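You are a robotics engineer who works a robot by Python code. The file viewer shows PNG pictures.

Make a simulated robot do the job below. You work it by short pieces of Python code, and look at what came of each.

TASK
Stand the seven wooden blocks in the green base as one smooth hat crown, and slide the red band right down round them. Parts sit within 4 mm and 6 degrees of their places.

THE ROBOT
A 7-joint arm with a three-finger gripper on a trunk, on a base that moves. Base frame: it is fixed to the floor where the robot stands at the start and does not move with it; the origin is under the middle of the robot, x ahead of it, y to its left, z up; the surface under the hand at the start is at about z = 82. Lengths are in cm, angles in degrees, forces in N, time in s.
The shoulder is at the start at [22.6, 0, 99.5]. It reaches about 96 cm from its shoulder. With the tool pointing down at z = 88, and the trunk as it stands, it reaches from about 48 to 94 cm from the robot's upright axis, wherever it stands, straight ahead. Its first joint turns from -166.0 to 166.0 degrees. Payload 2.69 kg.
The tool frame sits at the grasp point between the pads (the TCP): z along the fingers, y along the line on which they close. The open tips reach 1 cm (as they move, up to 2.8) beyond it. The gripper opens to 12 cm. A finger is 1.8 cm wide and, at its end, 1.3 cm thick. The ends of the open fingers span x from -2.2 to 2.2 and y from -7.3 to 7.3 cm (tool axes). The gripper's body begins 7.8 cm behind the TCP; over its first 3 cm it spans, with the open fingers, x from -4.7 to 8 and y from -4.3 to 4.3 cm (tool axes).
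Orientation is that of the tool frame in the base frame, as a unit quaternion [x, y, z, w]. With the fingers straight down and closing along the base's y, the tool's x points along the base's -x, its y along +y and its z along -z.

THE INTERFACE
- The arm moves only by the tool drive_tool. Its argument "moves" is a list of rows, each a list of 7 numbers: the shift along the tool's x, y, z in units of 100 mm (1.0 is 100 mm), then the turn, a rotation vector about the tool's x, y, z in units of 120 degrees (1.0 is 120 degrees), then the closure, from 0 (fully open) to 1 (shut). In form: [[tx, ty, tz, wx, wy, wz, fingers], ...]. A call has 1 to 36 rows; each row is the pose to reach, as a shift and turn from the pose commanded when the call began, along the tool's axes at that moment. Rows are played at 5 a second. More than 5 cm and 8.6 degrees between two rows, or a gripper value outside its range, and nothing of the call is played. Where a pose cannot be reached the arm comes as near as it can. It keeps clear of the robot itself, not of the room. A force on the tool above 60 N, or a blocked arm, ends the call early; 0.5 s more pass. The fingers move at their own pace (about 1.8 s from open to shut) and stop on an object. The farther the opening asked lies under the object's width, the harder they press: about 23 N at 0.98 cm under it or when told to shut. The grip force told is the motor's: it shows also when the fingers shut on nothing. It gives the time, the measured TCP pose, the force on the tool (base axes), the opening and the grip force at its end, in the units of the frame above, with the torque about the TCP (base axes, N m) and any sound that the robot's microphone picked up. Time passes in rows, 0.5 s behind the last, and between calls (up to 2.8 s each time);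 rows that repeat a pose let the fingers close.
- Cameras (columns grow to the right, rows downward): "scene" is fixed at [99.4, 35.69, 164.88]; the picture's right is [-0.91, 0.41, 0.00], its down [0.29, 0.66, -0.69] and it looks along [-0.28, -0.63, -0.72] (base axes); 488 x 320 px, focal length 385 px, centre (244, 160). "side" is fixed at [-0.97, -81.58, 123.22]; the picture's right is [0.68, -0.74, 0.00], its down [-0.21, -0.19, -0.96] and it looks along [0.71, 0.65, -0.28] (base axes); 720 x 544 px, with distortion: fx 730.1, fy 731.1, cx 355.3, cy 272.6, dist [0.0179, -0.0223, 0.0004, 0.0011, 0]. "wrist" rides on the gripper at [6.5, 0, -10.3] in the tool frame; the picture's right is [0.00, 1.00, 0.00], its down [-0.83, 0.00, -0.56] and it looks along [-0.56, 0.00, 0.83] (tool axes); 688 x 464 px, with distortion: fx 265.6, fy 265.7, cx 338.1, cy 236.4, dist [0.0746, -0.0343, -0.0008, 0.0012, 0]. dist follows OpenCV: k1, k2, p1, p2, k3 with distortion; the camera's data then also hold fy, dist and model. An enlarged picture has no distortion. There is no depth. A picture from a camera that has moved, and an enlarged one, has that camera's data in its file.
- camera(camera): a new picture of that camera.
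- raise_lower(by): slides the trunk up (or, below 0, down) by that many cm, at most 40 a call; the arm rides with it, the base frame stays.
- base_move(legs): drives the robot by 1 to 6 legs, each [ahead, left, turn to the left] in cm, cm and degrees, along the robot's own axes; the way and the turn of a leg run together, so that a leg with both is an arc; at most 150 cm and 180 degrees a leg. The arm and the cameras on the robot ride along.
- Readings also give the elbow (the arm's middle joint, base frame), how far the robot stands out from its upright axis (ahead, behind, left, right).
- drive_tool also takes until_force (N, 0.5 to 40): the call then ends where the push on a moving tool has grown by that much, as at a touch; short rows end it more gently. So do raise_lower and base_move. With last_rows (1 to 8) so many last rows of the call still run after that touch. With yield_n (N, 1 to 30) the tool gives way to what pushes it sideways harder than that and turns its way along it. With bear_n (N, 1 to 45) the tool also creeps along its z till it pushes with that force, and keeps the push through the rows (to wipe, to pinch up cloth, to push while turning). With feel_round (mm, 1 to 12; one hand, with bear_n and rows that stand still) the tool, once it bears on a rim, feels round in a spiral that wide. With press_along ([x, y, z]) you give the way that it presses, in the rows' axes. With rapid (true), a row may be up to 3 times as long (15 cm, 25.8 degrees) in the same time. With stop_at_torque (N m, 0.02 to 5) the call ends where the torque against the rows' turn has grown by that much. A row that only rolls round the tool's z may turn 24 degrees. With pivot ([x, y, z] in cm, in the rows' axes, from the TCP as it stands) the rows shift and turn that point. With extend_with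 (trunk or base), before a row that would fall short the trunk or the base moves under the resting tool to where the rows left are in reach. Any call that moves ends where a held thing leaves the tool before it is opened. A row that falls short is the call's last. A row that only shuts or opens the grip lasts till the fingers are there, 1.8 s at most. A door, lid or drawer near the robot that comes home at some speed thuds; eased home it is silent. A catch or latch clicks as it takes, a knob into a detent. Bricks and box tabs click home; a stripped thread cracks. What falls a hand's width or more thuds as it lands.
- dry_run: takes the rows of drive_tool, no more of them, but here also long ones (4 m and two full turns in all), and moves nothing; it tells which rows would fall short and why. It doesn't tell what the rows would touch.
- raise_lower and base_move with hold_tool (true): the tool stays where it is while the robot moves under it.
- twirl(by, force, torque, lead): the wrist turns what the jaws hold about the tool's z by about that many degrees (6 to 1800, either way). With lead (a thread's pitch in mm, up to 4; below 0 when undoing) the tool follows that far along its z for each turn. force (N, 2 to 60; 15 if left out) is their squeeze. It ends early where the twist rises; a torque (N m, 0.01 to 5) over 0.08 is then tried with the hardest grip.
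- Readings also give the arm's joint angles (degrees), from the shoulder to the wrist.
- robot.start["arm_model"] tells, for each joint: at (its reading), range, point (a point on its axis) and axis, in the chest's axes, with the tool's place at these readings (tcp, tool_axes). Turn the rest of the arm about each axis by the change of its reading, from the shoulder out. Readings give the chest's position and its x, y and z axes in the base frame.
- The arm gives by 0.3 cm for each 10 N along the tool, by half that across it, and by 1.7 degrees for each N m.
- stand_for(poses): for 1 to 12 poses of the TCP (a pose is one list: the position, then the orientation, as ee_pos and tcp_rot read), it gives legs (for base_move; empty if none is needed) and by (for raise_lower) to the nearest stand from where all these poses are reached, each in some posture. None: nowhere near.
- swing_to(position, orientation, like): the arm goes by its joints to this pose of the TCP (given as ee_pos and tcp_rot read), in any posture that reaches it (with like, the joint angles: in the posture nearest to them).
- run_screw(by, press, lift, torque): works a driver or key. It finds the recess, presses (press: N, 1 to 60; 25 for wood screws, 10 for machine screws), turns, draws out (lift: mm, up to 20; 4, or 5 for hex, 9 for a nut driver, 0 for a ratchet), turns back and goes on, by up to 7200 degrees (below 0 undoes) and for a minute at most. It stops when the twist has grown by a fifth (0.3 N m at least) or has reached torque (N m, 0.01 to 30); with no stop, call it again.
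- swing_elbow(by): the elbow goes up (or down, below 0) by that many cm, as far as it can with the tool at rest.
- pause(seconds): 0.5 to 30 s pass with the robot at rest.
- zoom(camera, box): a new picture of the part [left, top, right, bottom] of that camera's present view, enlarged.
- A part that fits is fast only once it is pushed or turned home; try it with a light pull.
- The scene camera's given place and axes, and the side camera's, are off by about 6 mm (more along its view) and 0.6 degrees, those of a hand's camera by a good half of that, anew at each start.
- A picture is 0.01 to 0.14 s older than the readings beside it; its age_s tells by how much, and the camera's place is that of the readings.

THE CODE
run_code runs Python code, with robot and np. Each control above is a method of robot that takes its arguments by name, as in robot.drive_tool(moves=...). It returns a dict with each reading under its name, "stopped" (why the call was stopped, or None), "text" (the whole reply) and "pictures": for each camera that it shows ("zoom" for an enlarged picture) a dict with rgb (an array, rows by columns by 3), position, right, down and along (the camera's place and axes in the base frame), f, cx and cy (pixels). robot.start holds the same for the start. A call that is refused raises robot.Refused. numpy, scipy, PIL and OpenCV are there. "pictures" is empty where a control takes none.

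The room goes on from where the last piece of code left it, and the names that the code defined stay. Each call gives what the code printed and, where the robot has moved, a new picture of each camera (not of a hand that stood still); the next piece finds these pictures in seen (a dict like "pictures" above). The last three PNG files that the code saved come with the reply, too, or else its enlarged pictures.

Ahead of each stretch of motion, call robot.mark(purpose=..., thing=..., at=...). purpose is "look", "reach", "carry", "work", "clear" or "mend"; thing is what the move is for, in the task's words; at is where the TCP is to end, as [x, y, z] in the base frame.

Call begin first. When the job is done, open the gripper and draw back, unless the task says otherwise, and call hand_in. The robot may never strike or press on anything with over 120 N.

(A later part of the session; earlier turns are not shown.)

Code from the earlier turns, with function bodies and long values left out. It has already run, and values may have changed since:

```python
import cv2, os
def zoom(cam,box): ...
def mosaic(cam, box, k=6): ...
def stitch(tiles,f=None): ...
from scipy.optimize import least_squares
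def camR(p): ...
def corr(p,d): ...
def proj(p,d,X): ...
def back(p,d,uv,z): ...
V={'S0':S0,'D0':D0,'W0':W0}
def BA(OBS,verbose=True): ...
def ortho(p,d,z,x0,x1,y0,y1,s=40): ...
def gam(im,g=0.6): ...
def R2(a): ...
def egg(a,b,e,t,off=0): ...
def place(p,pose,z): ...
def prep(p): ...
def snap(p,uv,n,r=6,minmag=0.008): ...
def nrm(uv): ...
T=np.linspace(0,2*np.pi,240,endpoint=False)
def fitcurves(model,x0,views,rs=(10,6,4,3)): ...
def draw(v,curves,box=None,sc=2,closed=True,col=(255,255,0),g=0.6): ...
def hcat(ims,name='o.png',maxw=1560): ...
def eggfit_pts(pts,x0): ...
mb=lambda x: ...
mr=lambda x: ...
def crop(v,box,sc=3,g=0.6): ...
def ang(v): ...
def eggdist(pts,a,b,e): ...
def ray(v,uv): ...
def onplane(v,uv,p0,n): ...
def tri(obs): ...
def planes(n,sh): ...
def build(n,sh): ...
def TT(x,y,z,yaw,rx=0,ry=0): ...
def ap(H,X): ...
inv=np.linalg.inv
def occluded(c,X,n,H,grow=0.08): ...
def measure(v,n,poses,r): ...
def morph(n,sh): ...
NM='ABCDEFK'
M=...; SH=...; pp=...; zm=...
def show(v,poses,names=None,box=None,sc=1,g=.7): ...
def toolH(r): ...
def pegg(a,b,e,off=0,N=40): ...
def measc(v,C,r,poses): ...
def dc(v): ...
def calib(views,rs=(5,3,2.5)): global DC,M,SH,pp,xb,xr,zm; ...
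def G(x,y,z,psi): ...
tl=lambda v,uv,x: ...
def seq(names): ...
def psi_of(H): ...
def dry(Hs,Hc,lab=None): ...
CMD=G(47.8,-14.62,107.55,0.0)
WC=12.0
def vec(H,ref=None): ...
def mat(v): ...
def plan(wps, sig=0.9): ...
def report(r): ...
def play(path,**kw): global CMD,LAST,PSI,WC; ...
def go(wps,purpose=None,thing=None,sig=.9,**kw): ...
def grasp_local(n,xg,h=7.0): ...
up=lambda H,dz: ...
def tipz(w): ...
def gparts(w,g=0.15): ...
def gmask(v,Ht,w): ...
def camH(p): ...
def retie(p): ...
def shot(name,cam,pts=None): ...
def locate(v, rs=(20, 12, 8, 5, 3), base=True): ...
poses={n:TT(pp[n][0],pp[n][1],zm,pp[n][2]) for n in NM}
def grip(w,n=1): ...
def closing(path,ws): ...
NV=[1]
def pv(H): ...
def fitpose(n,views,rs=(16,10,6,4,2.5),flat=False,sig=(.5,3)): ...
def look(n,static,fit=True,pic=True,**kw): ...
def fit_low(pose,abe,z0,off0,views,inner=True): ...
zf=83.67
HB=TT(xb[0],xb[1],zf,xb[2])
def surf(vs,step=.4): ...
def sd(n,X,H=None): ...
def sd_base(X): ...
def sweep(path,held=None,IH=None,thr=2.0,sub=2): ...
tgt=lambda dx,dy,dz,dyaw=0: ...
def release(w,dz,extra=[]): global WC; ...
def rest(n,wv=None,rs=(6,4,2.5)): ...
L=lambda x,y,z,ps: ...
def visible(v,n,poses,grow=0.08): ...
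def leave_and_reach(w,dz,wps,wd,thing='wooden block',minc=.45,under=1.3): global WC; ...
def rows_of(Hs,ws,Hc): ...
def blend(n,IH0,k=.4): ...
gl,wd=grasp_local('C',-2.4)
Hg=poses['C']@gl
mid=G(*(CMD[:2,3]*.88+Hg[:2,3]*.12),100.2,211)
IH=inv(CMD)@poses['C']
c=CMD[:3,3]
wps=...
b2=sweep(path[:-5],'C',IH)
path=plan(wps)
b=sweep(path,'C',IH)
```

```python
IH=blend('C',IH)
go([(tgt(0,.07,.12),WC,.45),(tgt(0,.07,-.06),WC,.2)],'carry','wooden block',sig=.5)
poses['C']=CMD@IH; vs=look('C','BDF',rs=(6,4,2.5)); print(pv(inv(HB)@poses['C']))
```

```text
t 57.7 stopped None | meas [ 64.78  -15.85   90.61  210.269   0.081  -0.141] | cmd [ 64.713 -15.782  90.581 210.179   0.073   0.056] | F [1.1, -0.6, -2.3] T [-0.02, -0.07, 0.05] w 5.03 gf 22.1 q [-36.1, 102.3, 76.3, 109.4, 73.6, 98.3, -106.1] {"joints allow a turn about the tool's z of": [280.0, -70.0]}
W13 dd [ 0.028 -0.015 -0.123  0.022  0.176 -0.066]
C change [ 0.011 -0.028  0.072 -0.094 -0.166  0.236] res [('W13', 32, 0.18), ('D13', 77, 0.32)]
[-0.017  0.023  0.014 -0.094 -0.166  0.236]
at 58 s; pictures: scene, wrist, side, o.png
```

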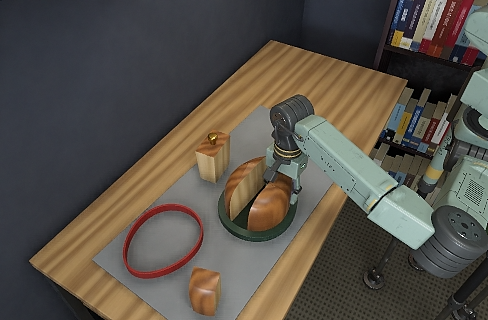

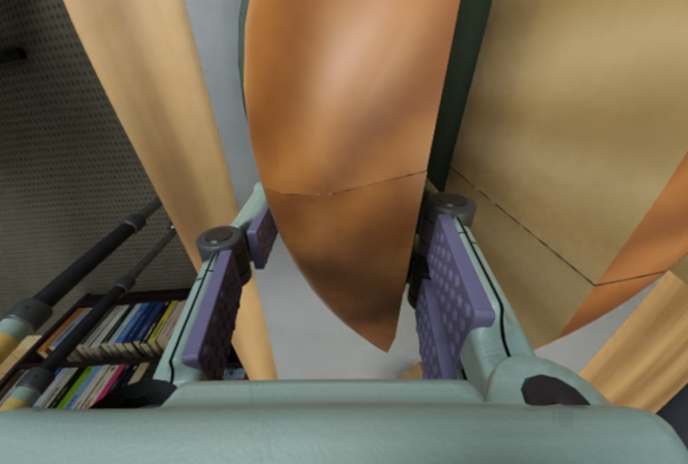

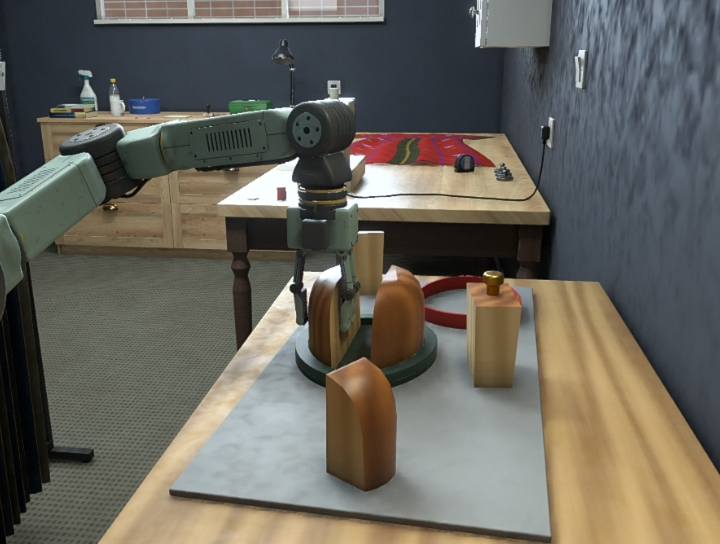

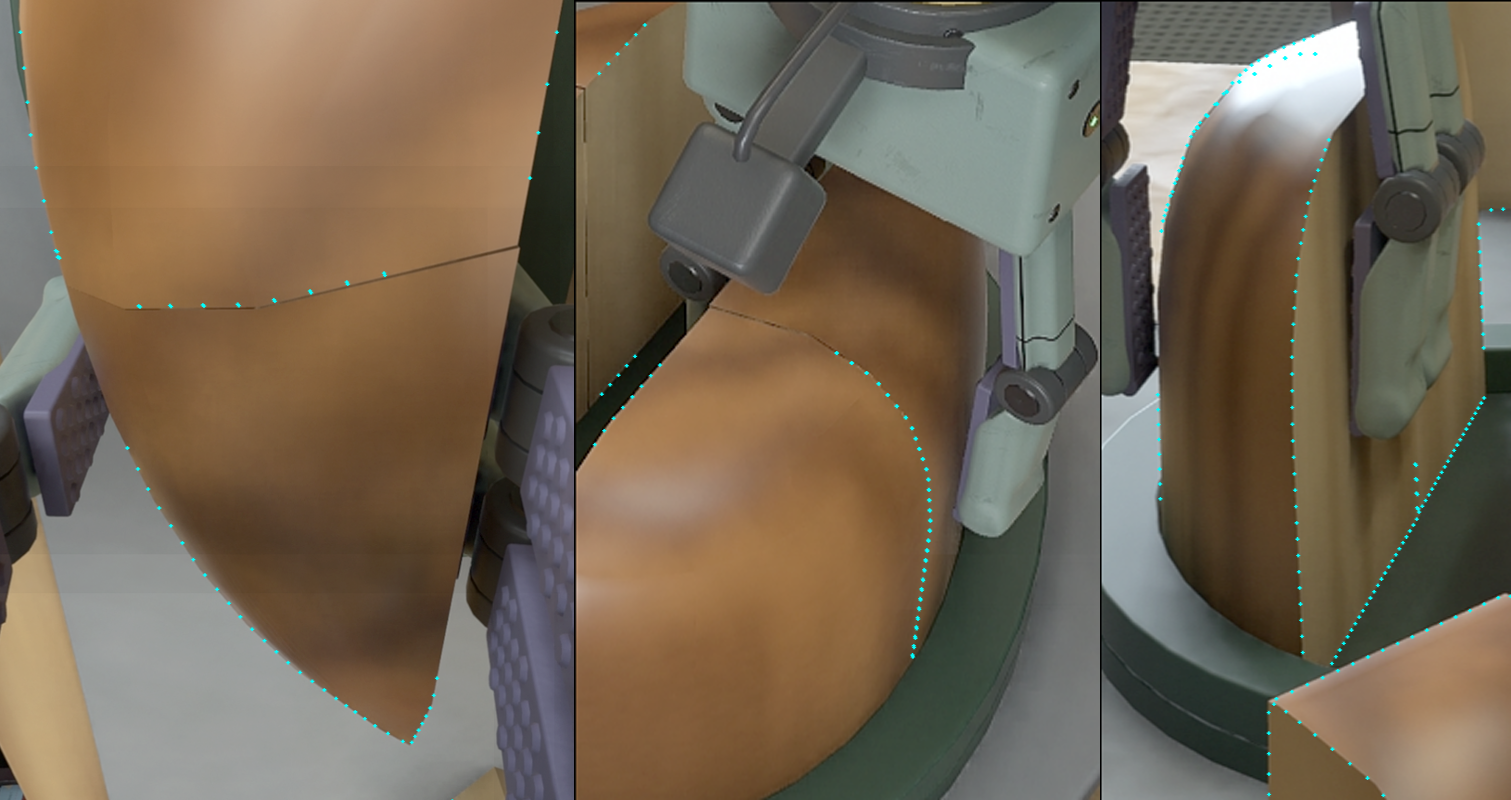

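```python
def grasp_end(n,h=7.2):
    zt=h-2.8
    if n=='A': xi=SH[5]-SH[13]-SH[7]*zt; xo=-SH[0]+.045
    else: xi=SH[6]+SH[13]+SH[7]*zt; xo=SH[0]
    return G((xi+xo)/2,0,h,90),abs(xo-xi)
gl,wd=grasp_end('A'); print(wd); Hg=poses['A']@gl
mid=G(*(CMD[:2,3]*.88+Hg[:2,3]*.12),100.2,207)
dry([up(CMD,8),mid,up(Hg,9.6),Hg],CMD)
if leave_and_reach(6.6,8.0,[(mid,7,2.5),(up(Hg,9.6),7.4,3.5),(up(Hg,6.5),7.4,1.5),(up(Hg,3),7.1,2),(Hg,6.6,1.5)],wd):
    vs=look('A','K'); print(pv(poses['A']),pp['A'])
    for n in 'CDBE': rest(n)
```

```text
5.497517116813405
every row is in reach
21 rows; clearances {('hand', 'C'): (0.67, 0.0), ('hand', 'D'): (1.4, 1.0), ('hand', 'A'): (0.6, 21.0)}
t 60.1 stopped None | meas [ 64.65  -15.66   98.54  210.269   0.191  -0.171] | cmd [ 64.713 -15.782  98.581 210.179   0.073   0.056] | F [0.1, 0.5, 0.1] T [0.04, 0.01, -0.01] w 6.55 gf 0.0 q [-35.3, 108.5, 70.0, 103.2, 66.7, 103.9, -104.4] {"joints allow a turn about the tool's z of": [280.0, -70.0]}
t 65.5 stopped None | meas [ 47.18  -38.8    90.28  180.917   0.001   0.115] | cmd [ 47.179 -38.757  90.065 180.65    0.     -0.   ] | F [-0.4, 0.0, 2.6] T [0.06, 0.0, -0.02] w 5.47 gf 22.4 q [0.9, 108.1, 81.6, 108.0, 70.3, 92.3, -111.4] {'mean force': [-0.26, -0.43, 0.83], "joints allow a turn about the tool's z of": [280.0, -60.0]}
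Traceback (most recent call last):
  File "code36", line 11, in <module>
    vs=look('A','K'); print(pv(poses['A']),pp['A'])
  File "code19", line 22, in look
    V[vs[0]]['static']=static; locate(vs[0],rs=(8,5,3))
                               ~~~~~~^^^^^^^^^^^^^^^^^^
  File "code17", line 26, in locate
    V[v]['dd']=least_squares(f,V[v]['dd']).x
               ~~~~~~~~~~~~~^^^^^^^^^^^^^^
  File "code17", line 24, in f
    out=np.concatenate([((proj(V[v],DC['wrist']+x,X[m[0]])-m[1])*m[2]).sum(1) for X,m in data if m is not None and len(m[0])])
ValueError: need at least one array to concatenate
at 66 s; pictures: scene, wrist, side, 297_zoom.png, 298_zoom.png, 299_zoom.png
```

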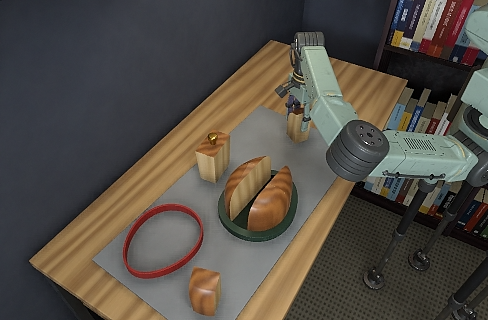

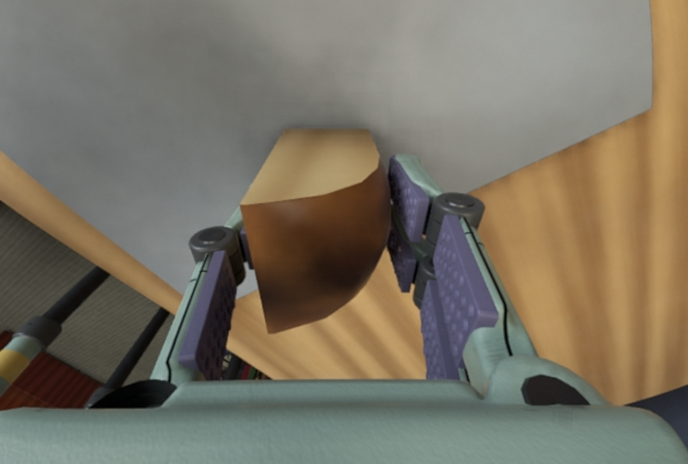

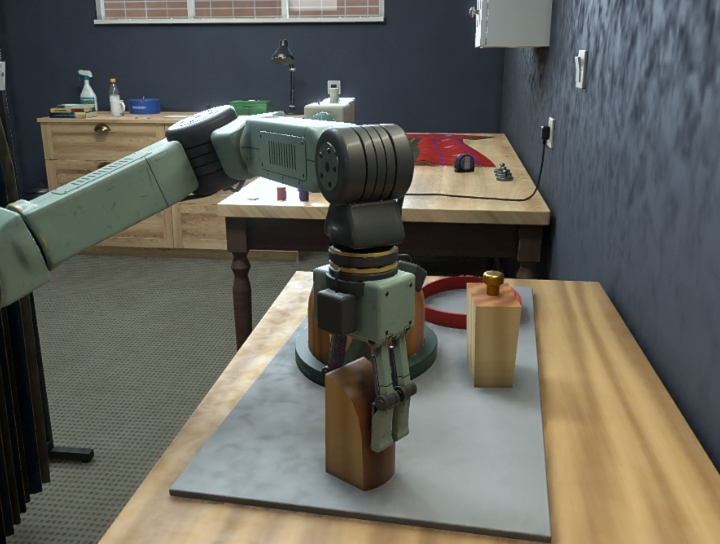

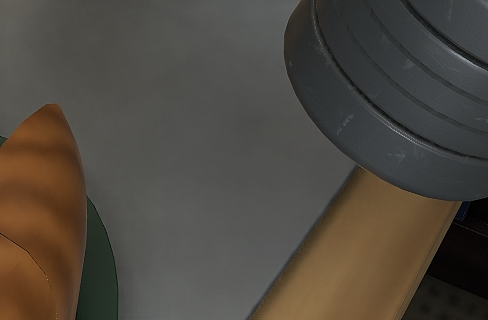

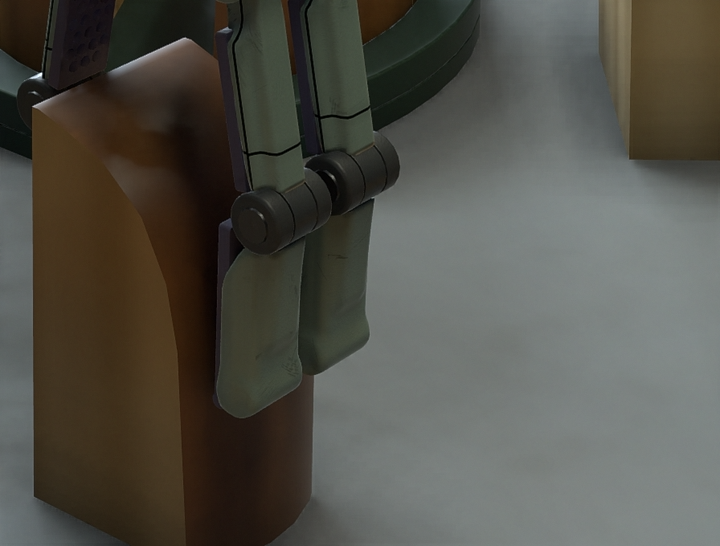

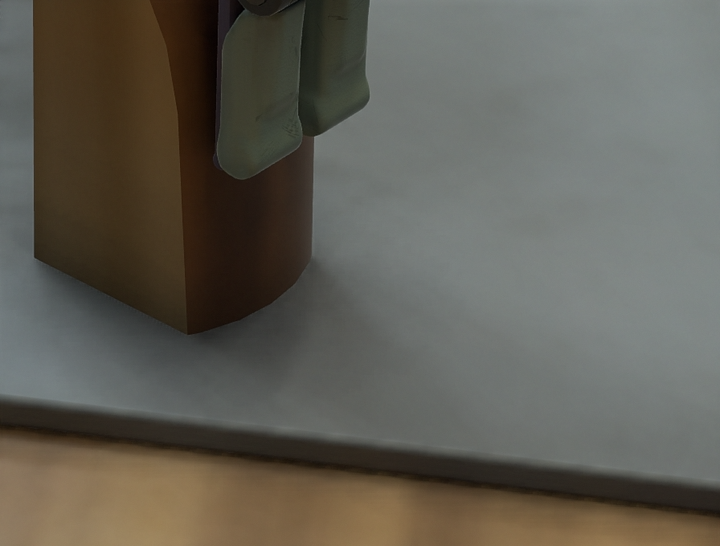

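```python
i=NV[0]; fitpose('A',['S%d'%i,'D%d'%i],rs=(8,5,3,2.5)); print(pv(poses['A']),pp['A'])
V['W%d'%i]['static']='A'; locate('W%d'%i,rs=(10,6,4,3),base=False)
for n in 'CDBE':
    shot('Sx','scene',ap(poses[n],M[n]['vs'])); fitpose(n,['Sx'],rs=(5,3,2.5),flat=zf,sig=(.05,.4)); print(n,pv(inv(HB)@poses[n]))
def slot():
    for x,a,b in [(-9,'C','E'),(-4,'C','E'),(0,'C','B'),(4.4,'D','B'),(9.3,'D','B')]:
        w=SH[3]+SH[13]; l=ap(inv(HB)@poses[a],[x,w,0])[1]; r=ap(inv(HB)@poses[b],[x,-w,0])[1]; print(x,'width %.2f centre %.2f'%(l-r,(l+r)/2))
slot()
```

```text
A change [ 0.107 -0.     0.006 -0.109  0.013  0.015] res [('S14', 86, 0.01), ('D14', 81, 0.04)]
[ 47.11  -31.679  82.87   90.541   0.013   0.015] [ 47.099 -31.785  90.65 ]
W14 dd [-0.081  0.129 -0.238  0.038 -0.019 -0.144]
C change [ 0.008  0.015 -0.012 -0.022  0.165 -0.233] res [('Sx', 69, 0.25)]
C [ 0.009  0.051 -0.    -0.116 -0.001  0.004]
D change [ 0.002 -0.006  0.001 -0.018 -0.007  0.001] res [('Sx', 46, 0.01)]
D [ 0.033  0.053  0.     0.151  0.001 -0.   ]
B change [-0.006  0.004 -0.    -0.034 -0.001  0.   ] res [('Sx', 141, 0.22)]
B [ 0.046 -0.027  0.    -0.334 -0.    -0.001]
E change [-0.001 -0.001  0.    -0.02  -0.001 -0.   ] res [('Sx', 82, 0.01)]
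E [-0.021 -0.022  0.     0.224  0.001  0.   ]
-9 width 4.95 centre 0.01
-4 width 4.92 centre 0.01
0 width 4.90 centre 0.01
4.4 width 4.94 centre 0.01
9.3 width 4.98 centre -0.00
at 66 s; pictures: 306_zoom.png, 307_zoom.png, 308_zoom.png
```

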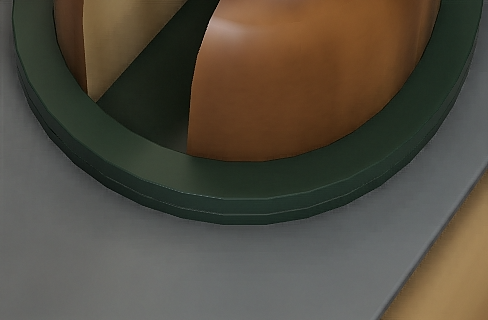

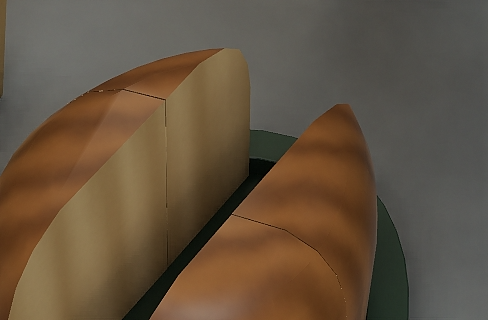

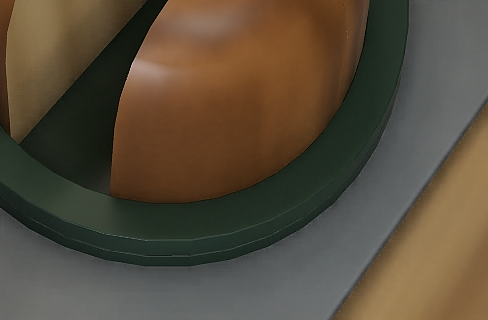

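```python
IH=inv(CMD)@poses['A']; c=CMD[:3,3]
wps=[(up(CMD,2.5),WC,1.5),(G(55,-29.5,103.7,148),WC,3),(tgt(.4,0,12.8),WC,2.5),(tgt(.4,0,11.5),WC,1.2)]
path=plan(wps); b=sweep(path,'A',IH)
dry([mat(p) for p in path[::-3][::-1]],CMD)
if min(v[0] for v in b.values())>.4:
    go(wps,'carry','wooden block'); poses['A']=CMD@IH; vs=look('A','BEK'); print(pv(inv(HB)@poses['A']))
```

```text
15 rows; clearances {('A', 'E'): (0.52, 15.0), ('A', 'C'): (0.52, 15.0), ('A', 'B'): (1.17, 14.0)}
every row is in reach
t 68.9 stopped None | meas [ 63.71  -22.42  102.38  120.411  -0.057   0.099] | cmd [ 63.653 -22.399 102.364 120.418  -0.015   0.013] | F [0.5, 0.2, -0.5] T [0.0, 0.01, 0.0] w 5.47 gf 22.6 q [-23.4, 110.2, 68.0, 95.3, 66.6, 108.5, -20.2] {"joints allow a turn about the tool's z of": [190.0, -150.0]}
W15 dd [-0.053  0.042 -0.049 -0.111 -0.024 -0.063]
A change [-0.029  0.065 -0.18  -0.172  0.161  0.093] res [('W15', 113, 0.36), ('S15', 94, 0.23), ('D15', 99, 0.81)]
[ 0.362  0.059 11.309 -0.172  0.161  0.093]
at 69 s; pictures: scene, wrist, side, o.png
```

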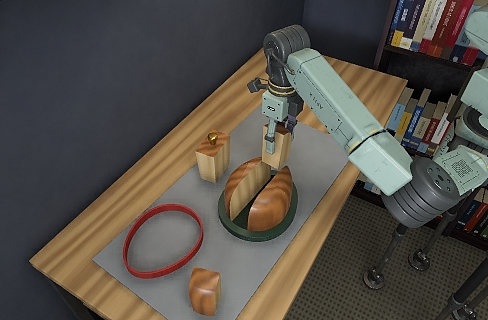

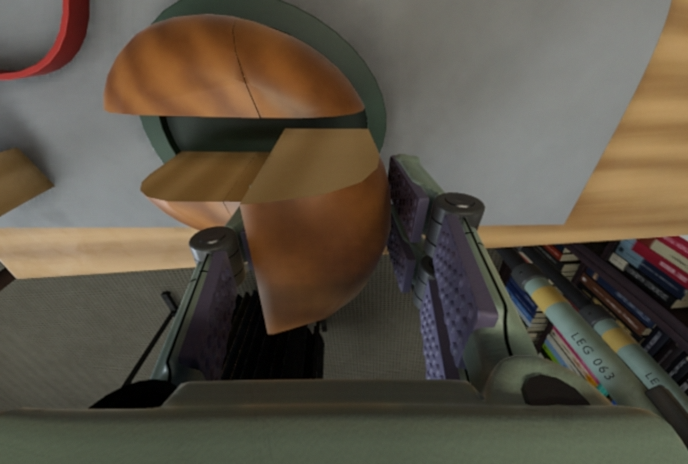

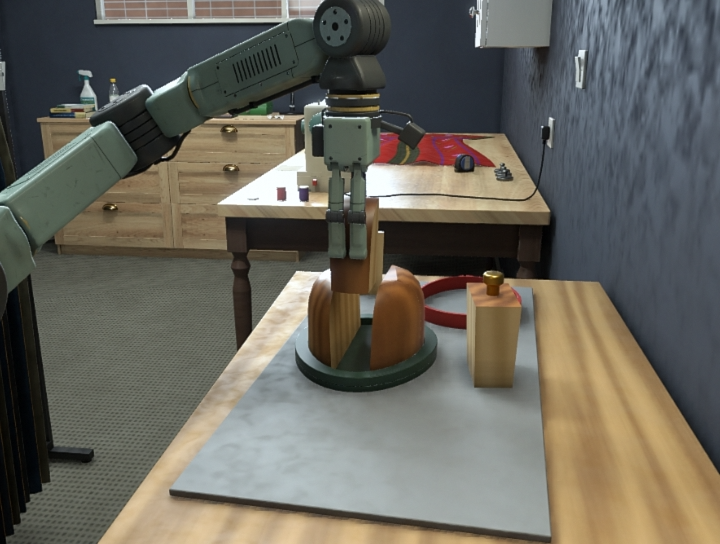

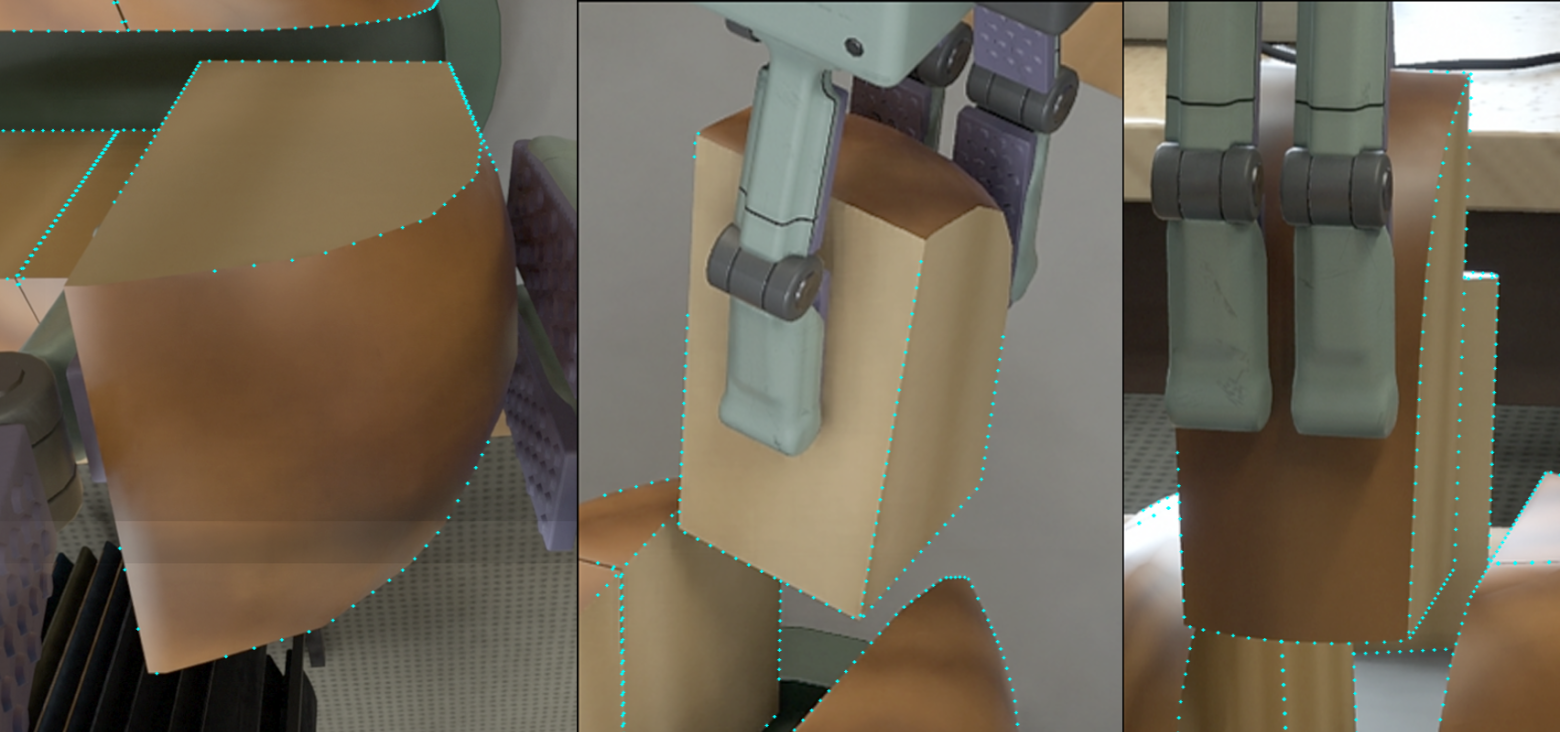

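```python
IH=blend('A',IH)
go([(tgt(.35,.01,1.0),WC,1.2),(tgt(.3,.01,.45),WC,.5),(tgt(-.06,.01,.12),WC,.3),(tgt(-.06,.01,-.1),WC,.2)],'carry','wooden block',sig=.5,until_force=8)
poses['A']=CMD@IH; vs=look('A','BEK',rs=(8,5,3,2.5)); print(pv(inv(HB)@poses['A']))
```

```text
t 74.1 stopped None | meas [ 63.3   -22.7    91.03  120.411  -0.313   0.085] | cmd [ 63.307 -22.663  90.943 120.556  -0.052   0.078] | F [2.3, 0.5, 1.3] T [0.02, -0.12, 0.0] w 5.47 gf 22.5 q [-26.2, 105.1, 78.6, 106.2, 72.6, 96.4, -22.9] {"joints allow a turn about the tool's z of": [190.0, -150.0]}
W16 dd [-0.009  0.09  -0.091 -0.044 -0.246  0.109]
A change [ 0.017 -0.033  0.063 -0.386  0.06  -0.343] res [('W16', 30, 0.11), ('S16', 3, 1.0), ('D16', 7, 0.22)]
[-0.012 -0.063  0.003 -0.386  0.06  -0.343]
at 74 s; pictures: scene, wrist, side, o.png
```

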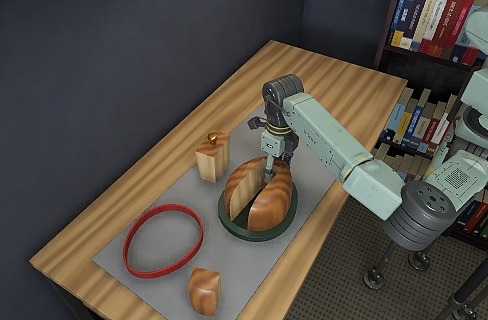

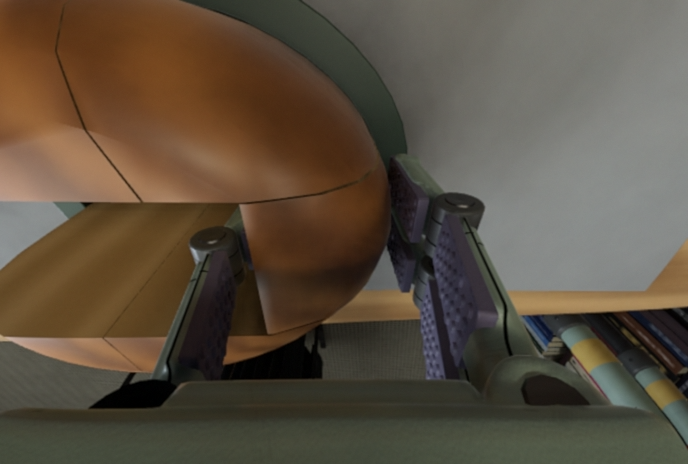

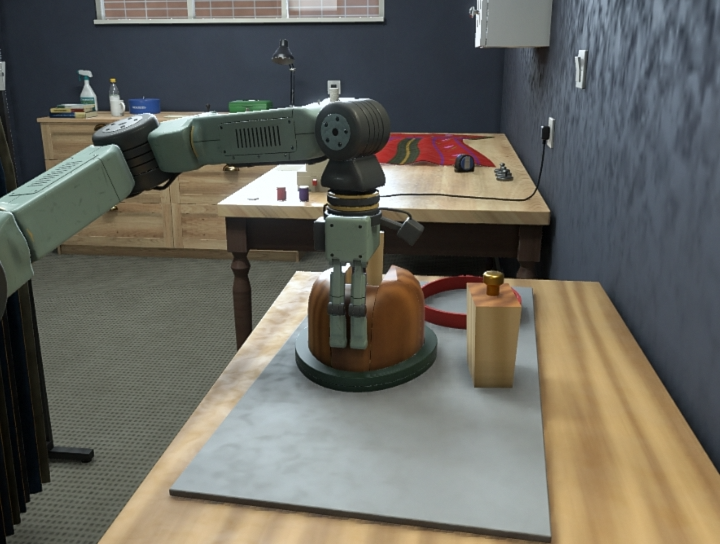

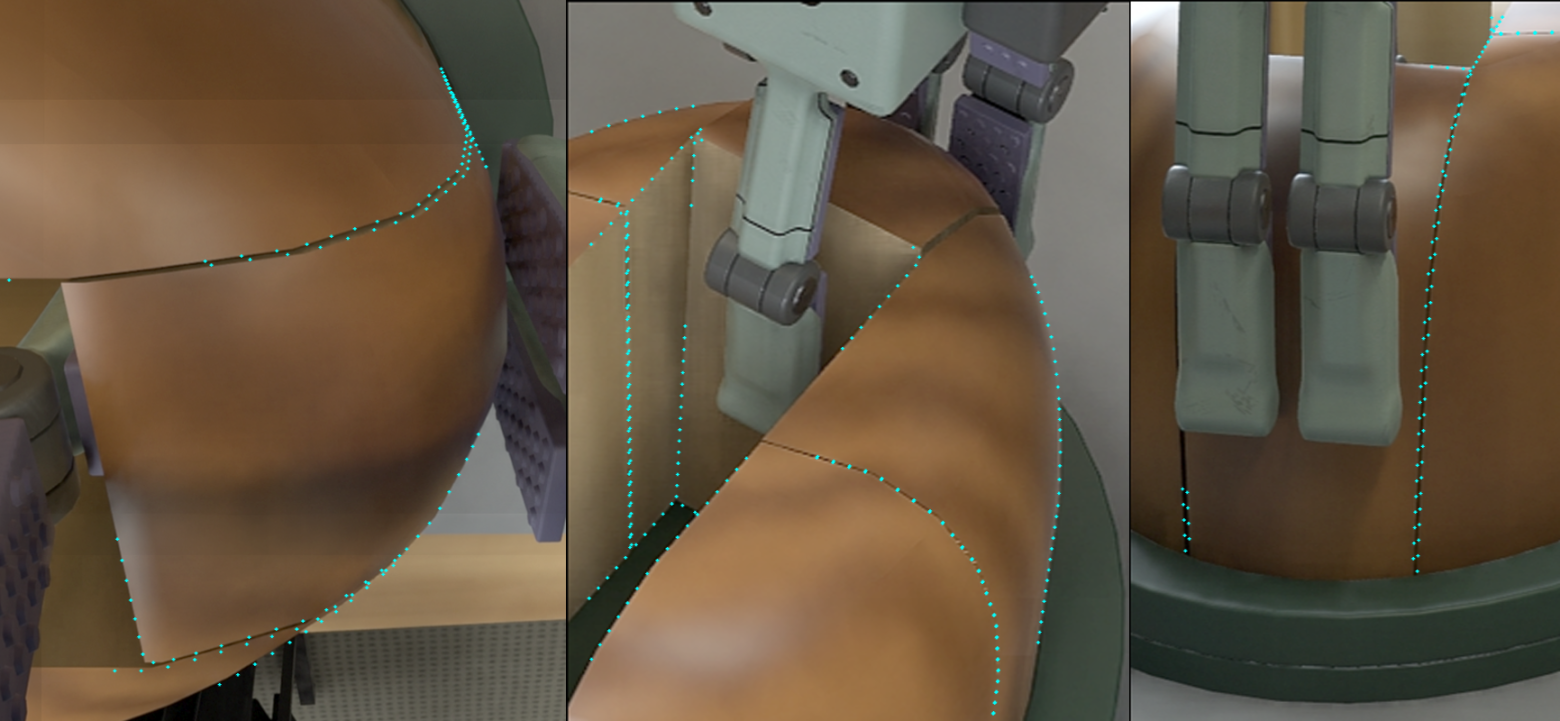

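```python
gl,wd=grasp_end('F'); print(wd); Hg=poses['F']@gl
mid=G(*(CMD[:2,3]*.9+Hg[:2,3]*.1),99.8,122); mid2=G(*(CMD[:2,3]*.2+Hg[:2,3]*.8),99.3,137)
wps=[(mid,7,2.5),(mid2,7.4,3.5),(up(Hg,8.3),7.4,2.2),(up(Hg,6.5),7.3,1.2),(up(Hg,3),6.9,2),(Hg,6.3,1.5)]
dry([up(CMD,8)]+[w[0] for w in wps],CMD)
if leave_and_reach(7.0,8.0,wps,wd):
    NV[0]+=1; i=NV[0]; pts=ap(poses['F'],M['F']['vs']); shot('S%d'%i,'scene',pts); shot('D%d'%i,'side',pts); shot('W%d'%i,'wrist')
    fitpose('F',['S%d'%i,'D%d'%i],rs=(8,5,3,2.5),flat=zm); print(pv(poses['F']),pp['F'])
    V['W%d'%i]['static']='F'; locate('W%d'%i,rs=(10,6,4,3),base=False)
    rest('A'); hcat([show('Sx',poses,'ABCDE'),show('Dx',poses,'ABCDE')])
```

```text
5.145315370657605
every row is in reach
23 rows; clearances {('hand', 'A'): (0.76, 0.0), ('hand', 'B'): (1.55, 0.0), ('hand', 'C'): (1.03, 0.0), ('hand', 'E'): (1.14, 0.0), ('hand', 'F'): (0.63, 23.0)}
t 76.8 stopped None | meas [ 63.15  -22.83   99.09  120.411  -0.313   0.085] | cmd [ 63.307 -22.663  98.943 120.556  -0.052   0.078] | F [-0.1, -0.7, 0.8] T [0.02, 0.01, 0.0] w 6.98 gf 0.1 q [-24.9, 111.0, 72.5, 99.5, 66.2, 102.6, -20.9] {"joints allow a turn about the tool's z of": [190.0, -150.0]}
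t 82.9 stopped None | meas [ 91.35    0.25   90.11  140.484   0.185  -0.177] | cmd [ 91.449   0.298  90.065 140.601   0.      0.   ] | F [0.1, 0.7, -0.4] T [0.0, -0.02, 0.0] w 5.1 gf 22.2 q [-19.9, 101.5, 87.8, 38.4, 84.3, 100.5, 20.2] {'mean force': [0.09, 0.2, 0.14], "joints allow a turn about the tool's z of": [150.0, -190.0]}
F change [-0.129  0.017  0.003  0.016 -0.003 -0.001] res [('S17', 62, 0.01), ('D17', 43, 0.25)]
[86.79  -5.351 82.868 50.617 -0.003 -0.001] [86.883 -5.261 50.601]
W17 dd [ 0.074  0.035 -0.1   -0.014  0.221  0.132]
A change [-0.012  0.006  0.039  0.157 -0.059  0.343] res [('Sx', 37, 0.1), ('Dx', 51, 0.04)]
A rests at [-0.055 -0.044  0.002 -0.229  0.001 -0.   ]
at 83 s; pictures: scene, wrist, side, o.png
```

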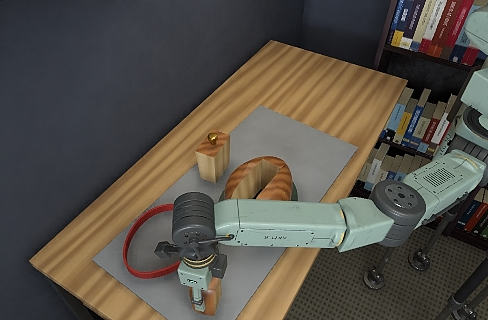

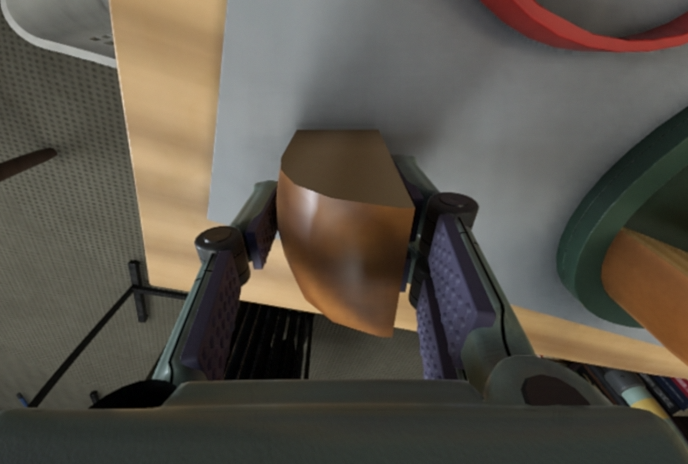

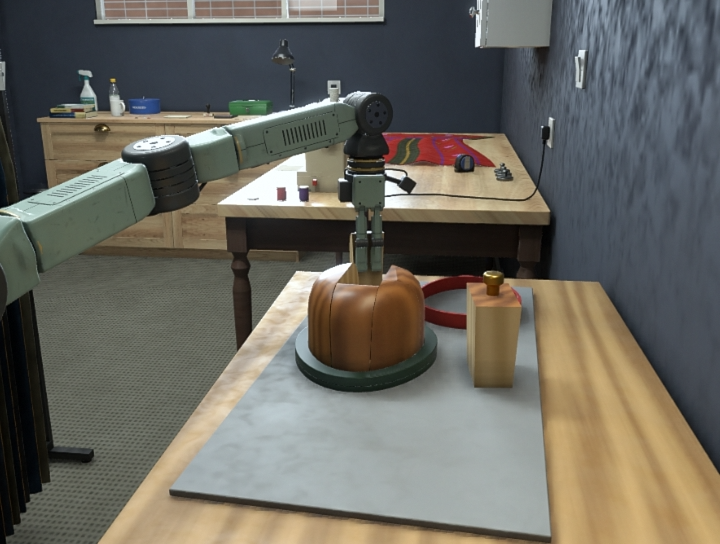

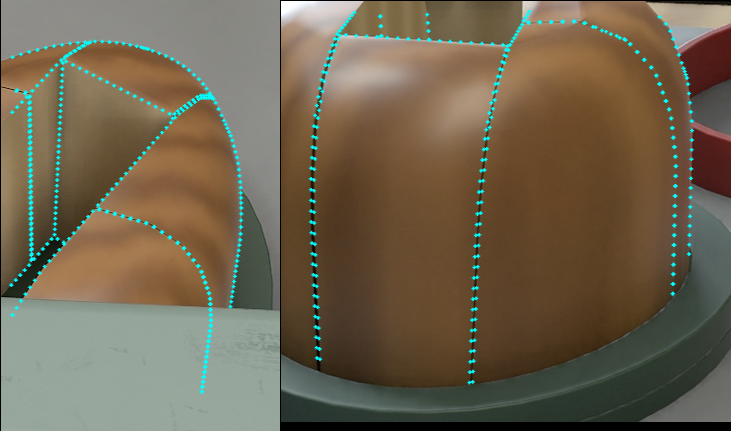

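```python
IH=inv(CMD)@poses['F']; c=CMD[:3,3]
wps=[(up(CMD,2.2),WC,1.3),(G(81.5,-10.5,103.2,126),WC,2.6),(tgt(-.4,0,12.8),WC,2.2),(tgt(-.4,0,11.6),WC,1.2)]
path=plan(wps); b=sweep(path,'F',IH)
dry([mat(p) for p in path[::-2][::-1]],CMD)
if min(v[0] for v in b.values())>.4:
    go(wps,'carry','wooden block'); poses['F']=CMD@IH; vs=look('F','BEK'); print(pv(inv(HB)@poses['F']))
    IH2=blend('F',IH); IHo=IH; IH=IH2
    wps=[(tgt(-.35,0,1.0),WC,1.2),(tgt(-.3,0,.45),WC,.5),(tgt(.06,0,.12),WC,.3),(tgt(.06,0,-.08),WC,.2)]; sweep(plan(wps,.5),'F',IH)
```

```text
16 rows; clearances {('F', 'B'): (0.62, 16.0), ('F', 'D'): (0.62, 16.0), ('F', 'C'): (1.98, 15.0)}
every row is in reach
t 86.4 stopped None | meas [ 75.44  -15.54  102.27  120.411   0.256   0.014] | cmd [ 75.405 -15.549 102.467 120.292   0.001  -0.003] | F [0.7, 0.1, -1.4] T [0.0, 0.0, -0.03] w 5.1 gf 21.9 q [-24.9, 111.0, 75.0, 75.9, 71.9, 108.7, 2.7] {"joints allow a turn about the tool's z of": [170.0, -180.0]}
W18 dd [ 0.006 -0.115  0.003 -0.053  0.186 -0.023]
F change [ 0.083 -0.056 -0.166  0.092  0.006 -0.148] res [('W18', 89, 0.21), ('S18', 70, 0.24), ('D18', 106, 0.49)]
[-0.304 -0.067 11.416  0.092  0.006 -0.148]
14 rows; clearances {('F', 'B'): (0.09, 14.0), ('F', 'D'): (0.1, 14.0), ('hand', 'B'): (0.35, 14.0), ('hand', 'C'): (0.61, 9.0), ('hand', 'D'): (0.28, 13.0), ('F', 'base'): (-0.08, 14.0), ('F', 'C'): (1.97, 10.0)}
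at 86 s; pictures: scene, wrist, side, o.png
```

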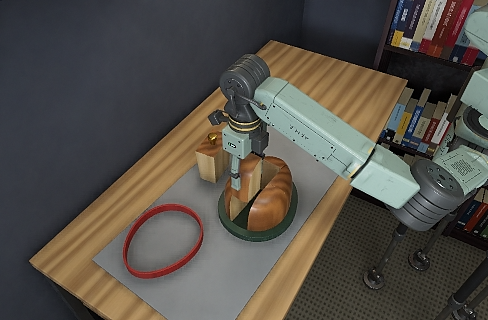

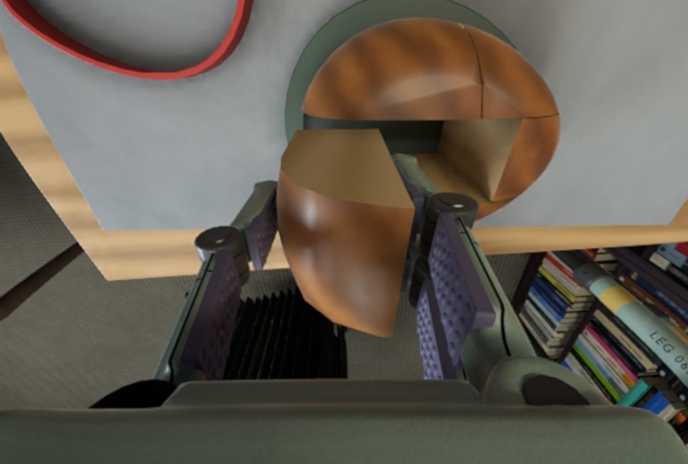

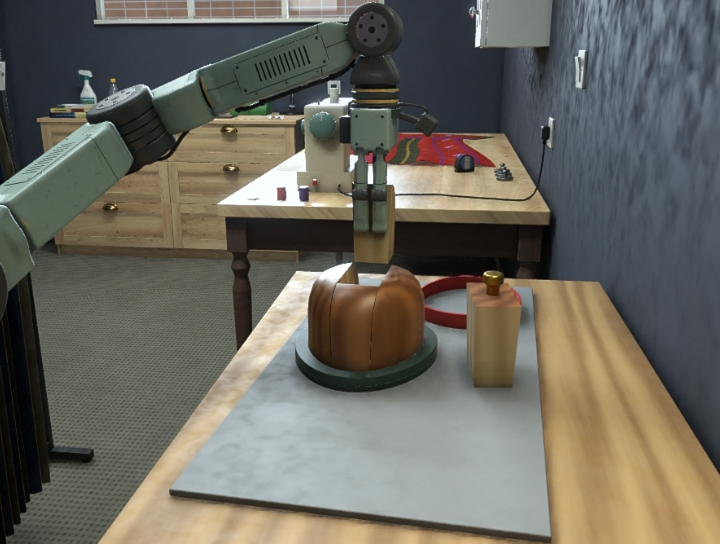

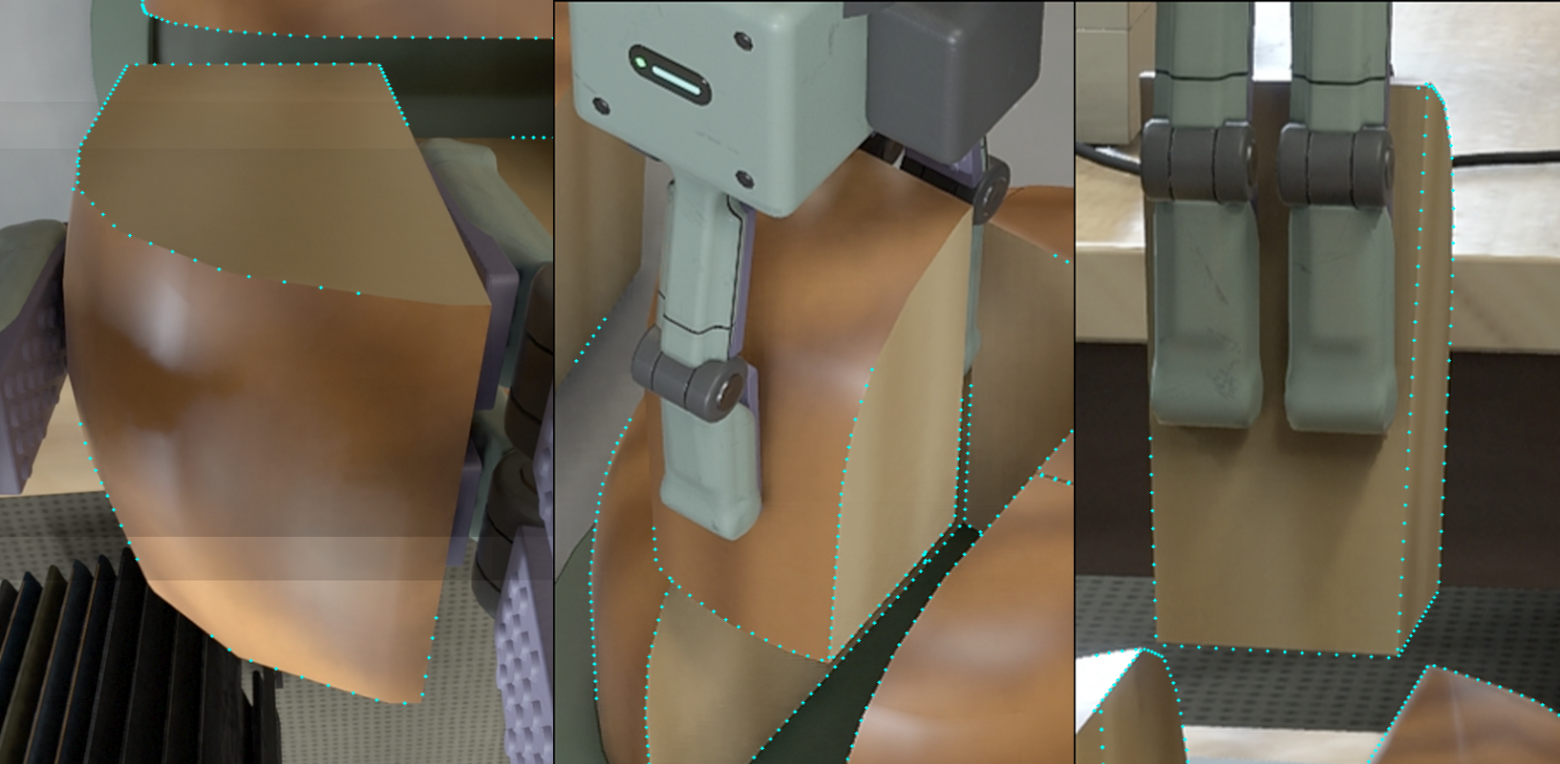

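```python
wps[-1]=(tgt(.06,0,-.13),WC,.2)
go(wps,'carry','wooden block',sig=.5,until_force=8)
poses['F']=CMD@IH; vs=look('F','BEK',rs=(8,5,3,2.5)); print(pv(inv(HB)@poses['F']))
```

```text
t 91.8 stopped None | meas [ 75.66  -15.32   90.94  120.411   0.256   0.014] | cmd [ 75.704 -15.31   90.903 120.218   0.06   -0.   ] | F [-0.1, -0.2, -1.8] T [-0.01, 0.0, 0.02] w 5.1 gf 21.8 q [-28.5, 102.5, 81.1, 86.5, 77.7, 99.3, -0.5] {"joints allow a turn about the tool's z of": [170.0, -180.0]}
W19 dd [ 0.004  0.002 -0.058  0.088  0.23  -0.022]
F change [-0.018  0.041  0.098  0.025 -0.028  0.017] res [('W19', 31, 0.07)]
[ 0.041  0.035 -0.03   0.025 -0.028  0.017]
at 92 s; pictures: scene, wrist, side, o.png
```

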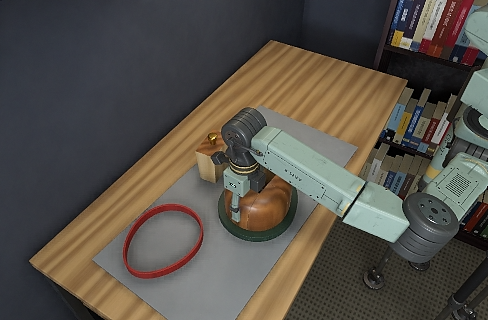

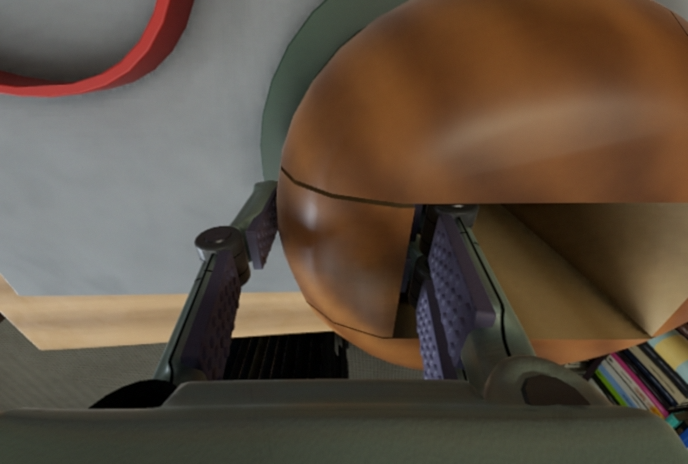

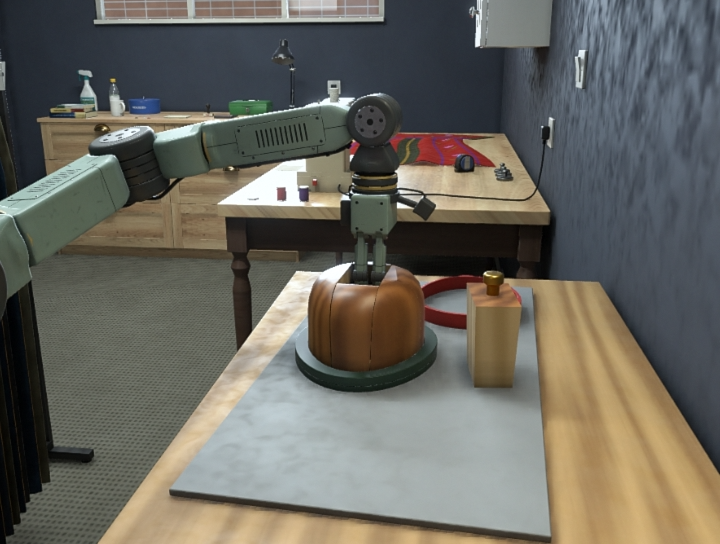

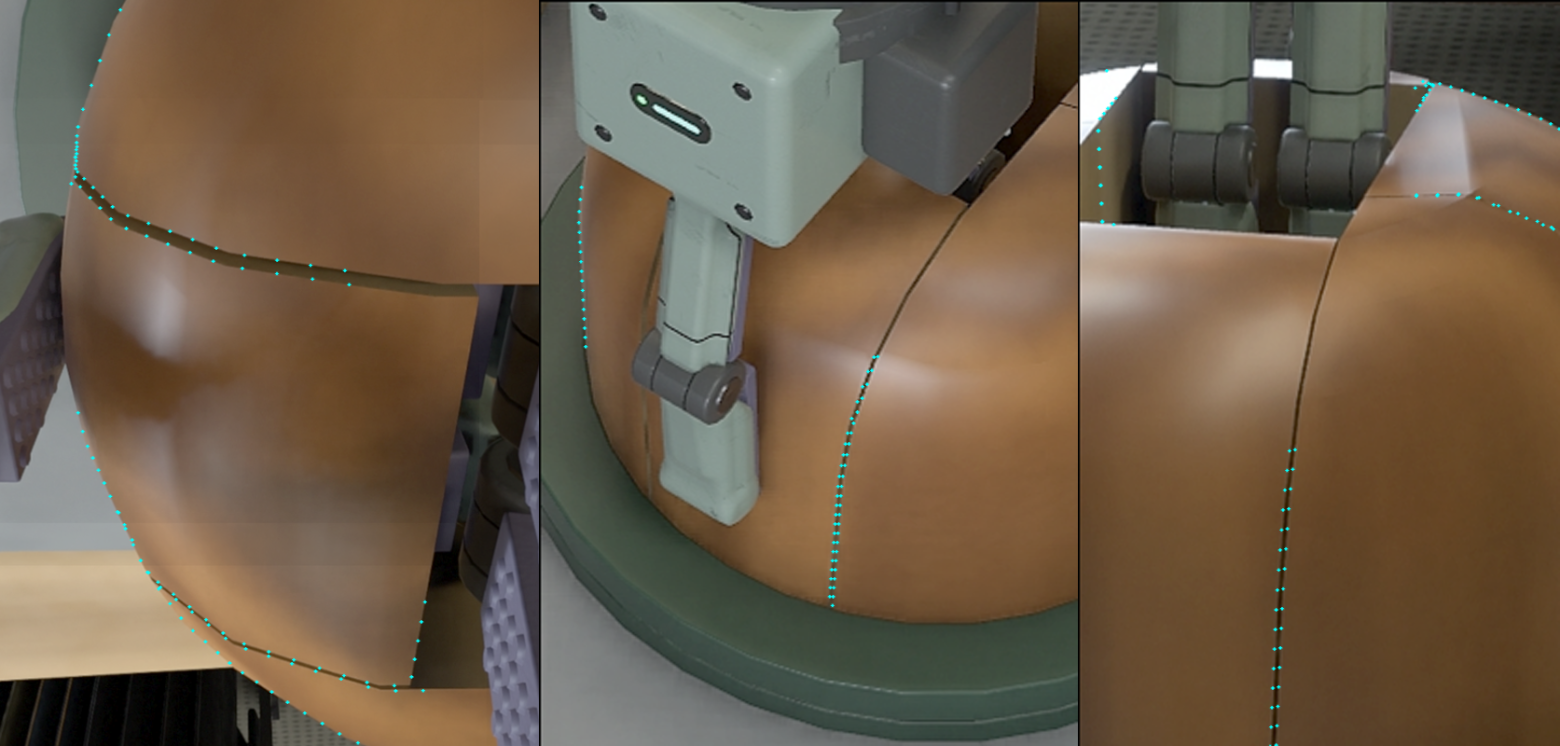

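```python
def rect(v,H,z,x0=-10,x1=10,y0=-8,y1=8,s=38):
    X,Y=np.meshgrid(np.arange(x0,x1,1/s),np.arange(y1,y0,-1/s)); 
    O=egg(*SH[:3],T); nn=nrm(O); sc=((np.c_[X.ravel(),Y.ravel()]@nn.T)/(O*nn).sum(1)).max(1)
    Z=np.interp(sc,np.r_[SH[18:22][::-1],1],np.r_[SH[12],SH[14:18][::-1]])
    uv=proj(V[v],dc(v),ap(H,np.c_[X.ravel(),Y.ravel(),Z])).astype(np.float32)
    return cv2.remap(V[v]['rgb'],uv[:,0].reshape(X.shape),uv[:,1].reshape(X.shape),cv2.INTER_LINEAR),X,Y,Z.reshape(X.shape)
P0={n:TT(pp[n][0],pp[n][1],zm,pp[n][2]) for n in NM}
outs=[]
for flip in (0,1):
    o=None
    for n in NM:
        H=P0[n]@(TT(SH[5]+SH[6],0,0,180) if n=='K' and flip else np.eye(4))
        im,X,Y,Z=rect('S0',H,11); m=(sd(n,np.c_[X.ravel(),Y.ravel(),Z.ravel()-.1],np.eye(4))<.02).reshape(X.shape)
        if o is None: o=np.zeros_like(im)
        o[m]=im[m]
    outs.append(np.clip((o.astype(float)-30)*1.7,0,255).astype(np.uint8))
hcat(outs)
# key: fit each of its four faces on its own
shot('Dk','side',ap(poses['K'],M['K']['vs']))
data=[(v,measure(v,'K',V[v].get('poses',P0) if v!='Dk' else poses,3)) for v in ['S0','D0','W0','Dk','W3','W4','W6']]
def f(x):
    m=M['K']; pl=m['pl'].copy()
    for i in range(4):
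        j=len(pl)-4+i; pl[j,3]+=x[3*i]; pl[j,2]+=x[3*i+1]/11; pl[j,0 if i<2 else 1]+=np.radians(x[3*i+2])
    A=np.stack([pl[m['I'],:3],pl[m['J'],:3],m['D']],1); b=np.c_[-pl[m['I'],3],-pl[m['J'],3],(m['D']*m['X']).sum(1)]
    X=ap(poses['K'],np.linalg.solve(A,b[...,None])[...,0])
    return np.r_[np.concatenate([((proj(V[v],dc(v),X[m[0]])-m[1])*m[2]).sum(1) for v,m in data if m is not None]),x/3]
print(least_squares(f,np.zeros(12),loss='soft_l1').x.reshape(4,3))
```

```text
[[ 0.002 -0.006 -0.001]
 [ 0.014 -0.015 -0.051]
 [ 0.003 -0.008 -0.012]
 [ 0.005 -0.007  0.017]]
at 92 s; pictures: o.png
```

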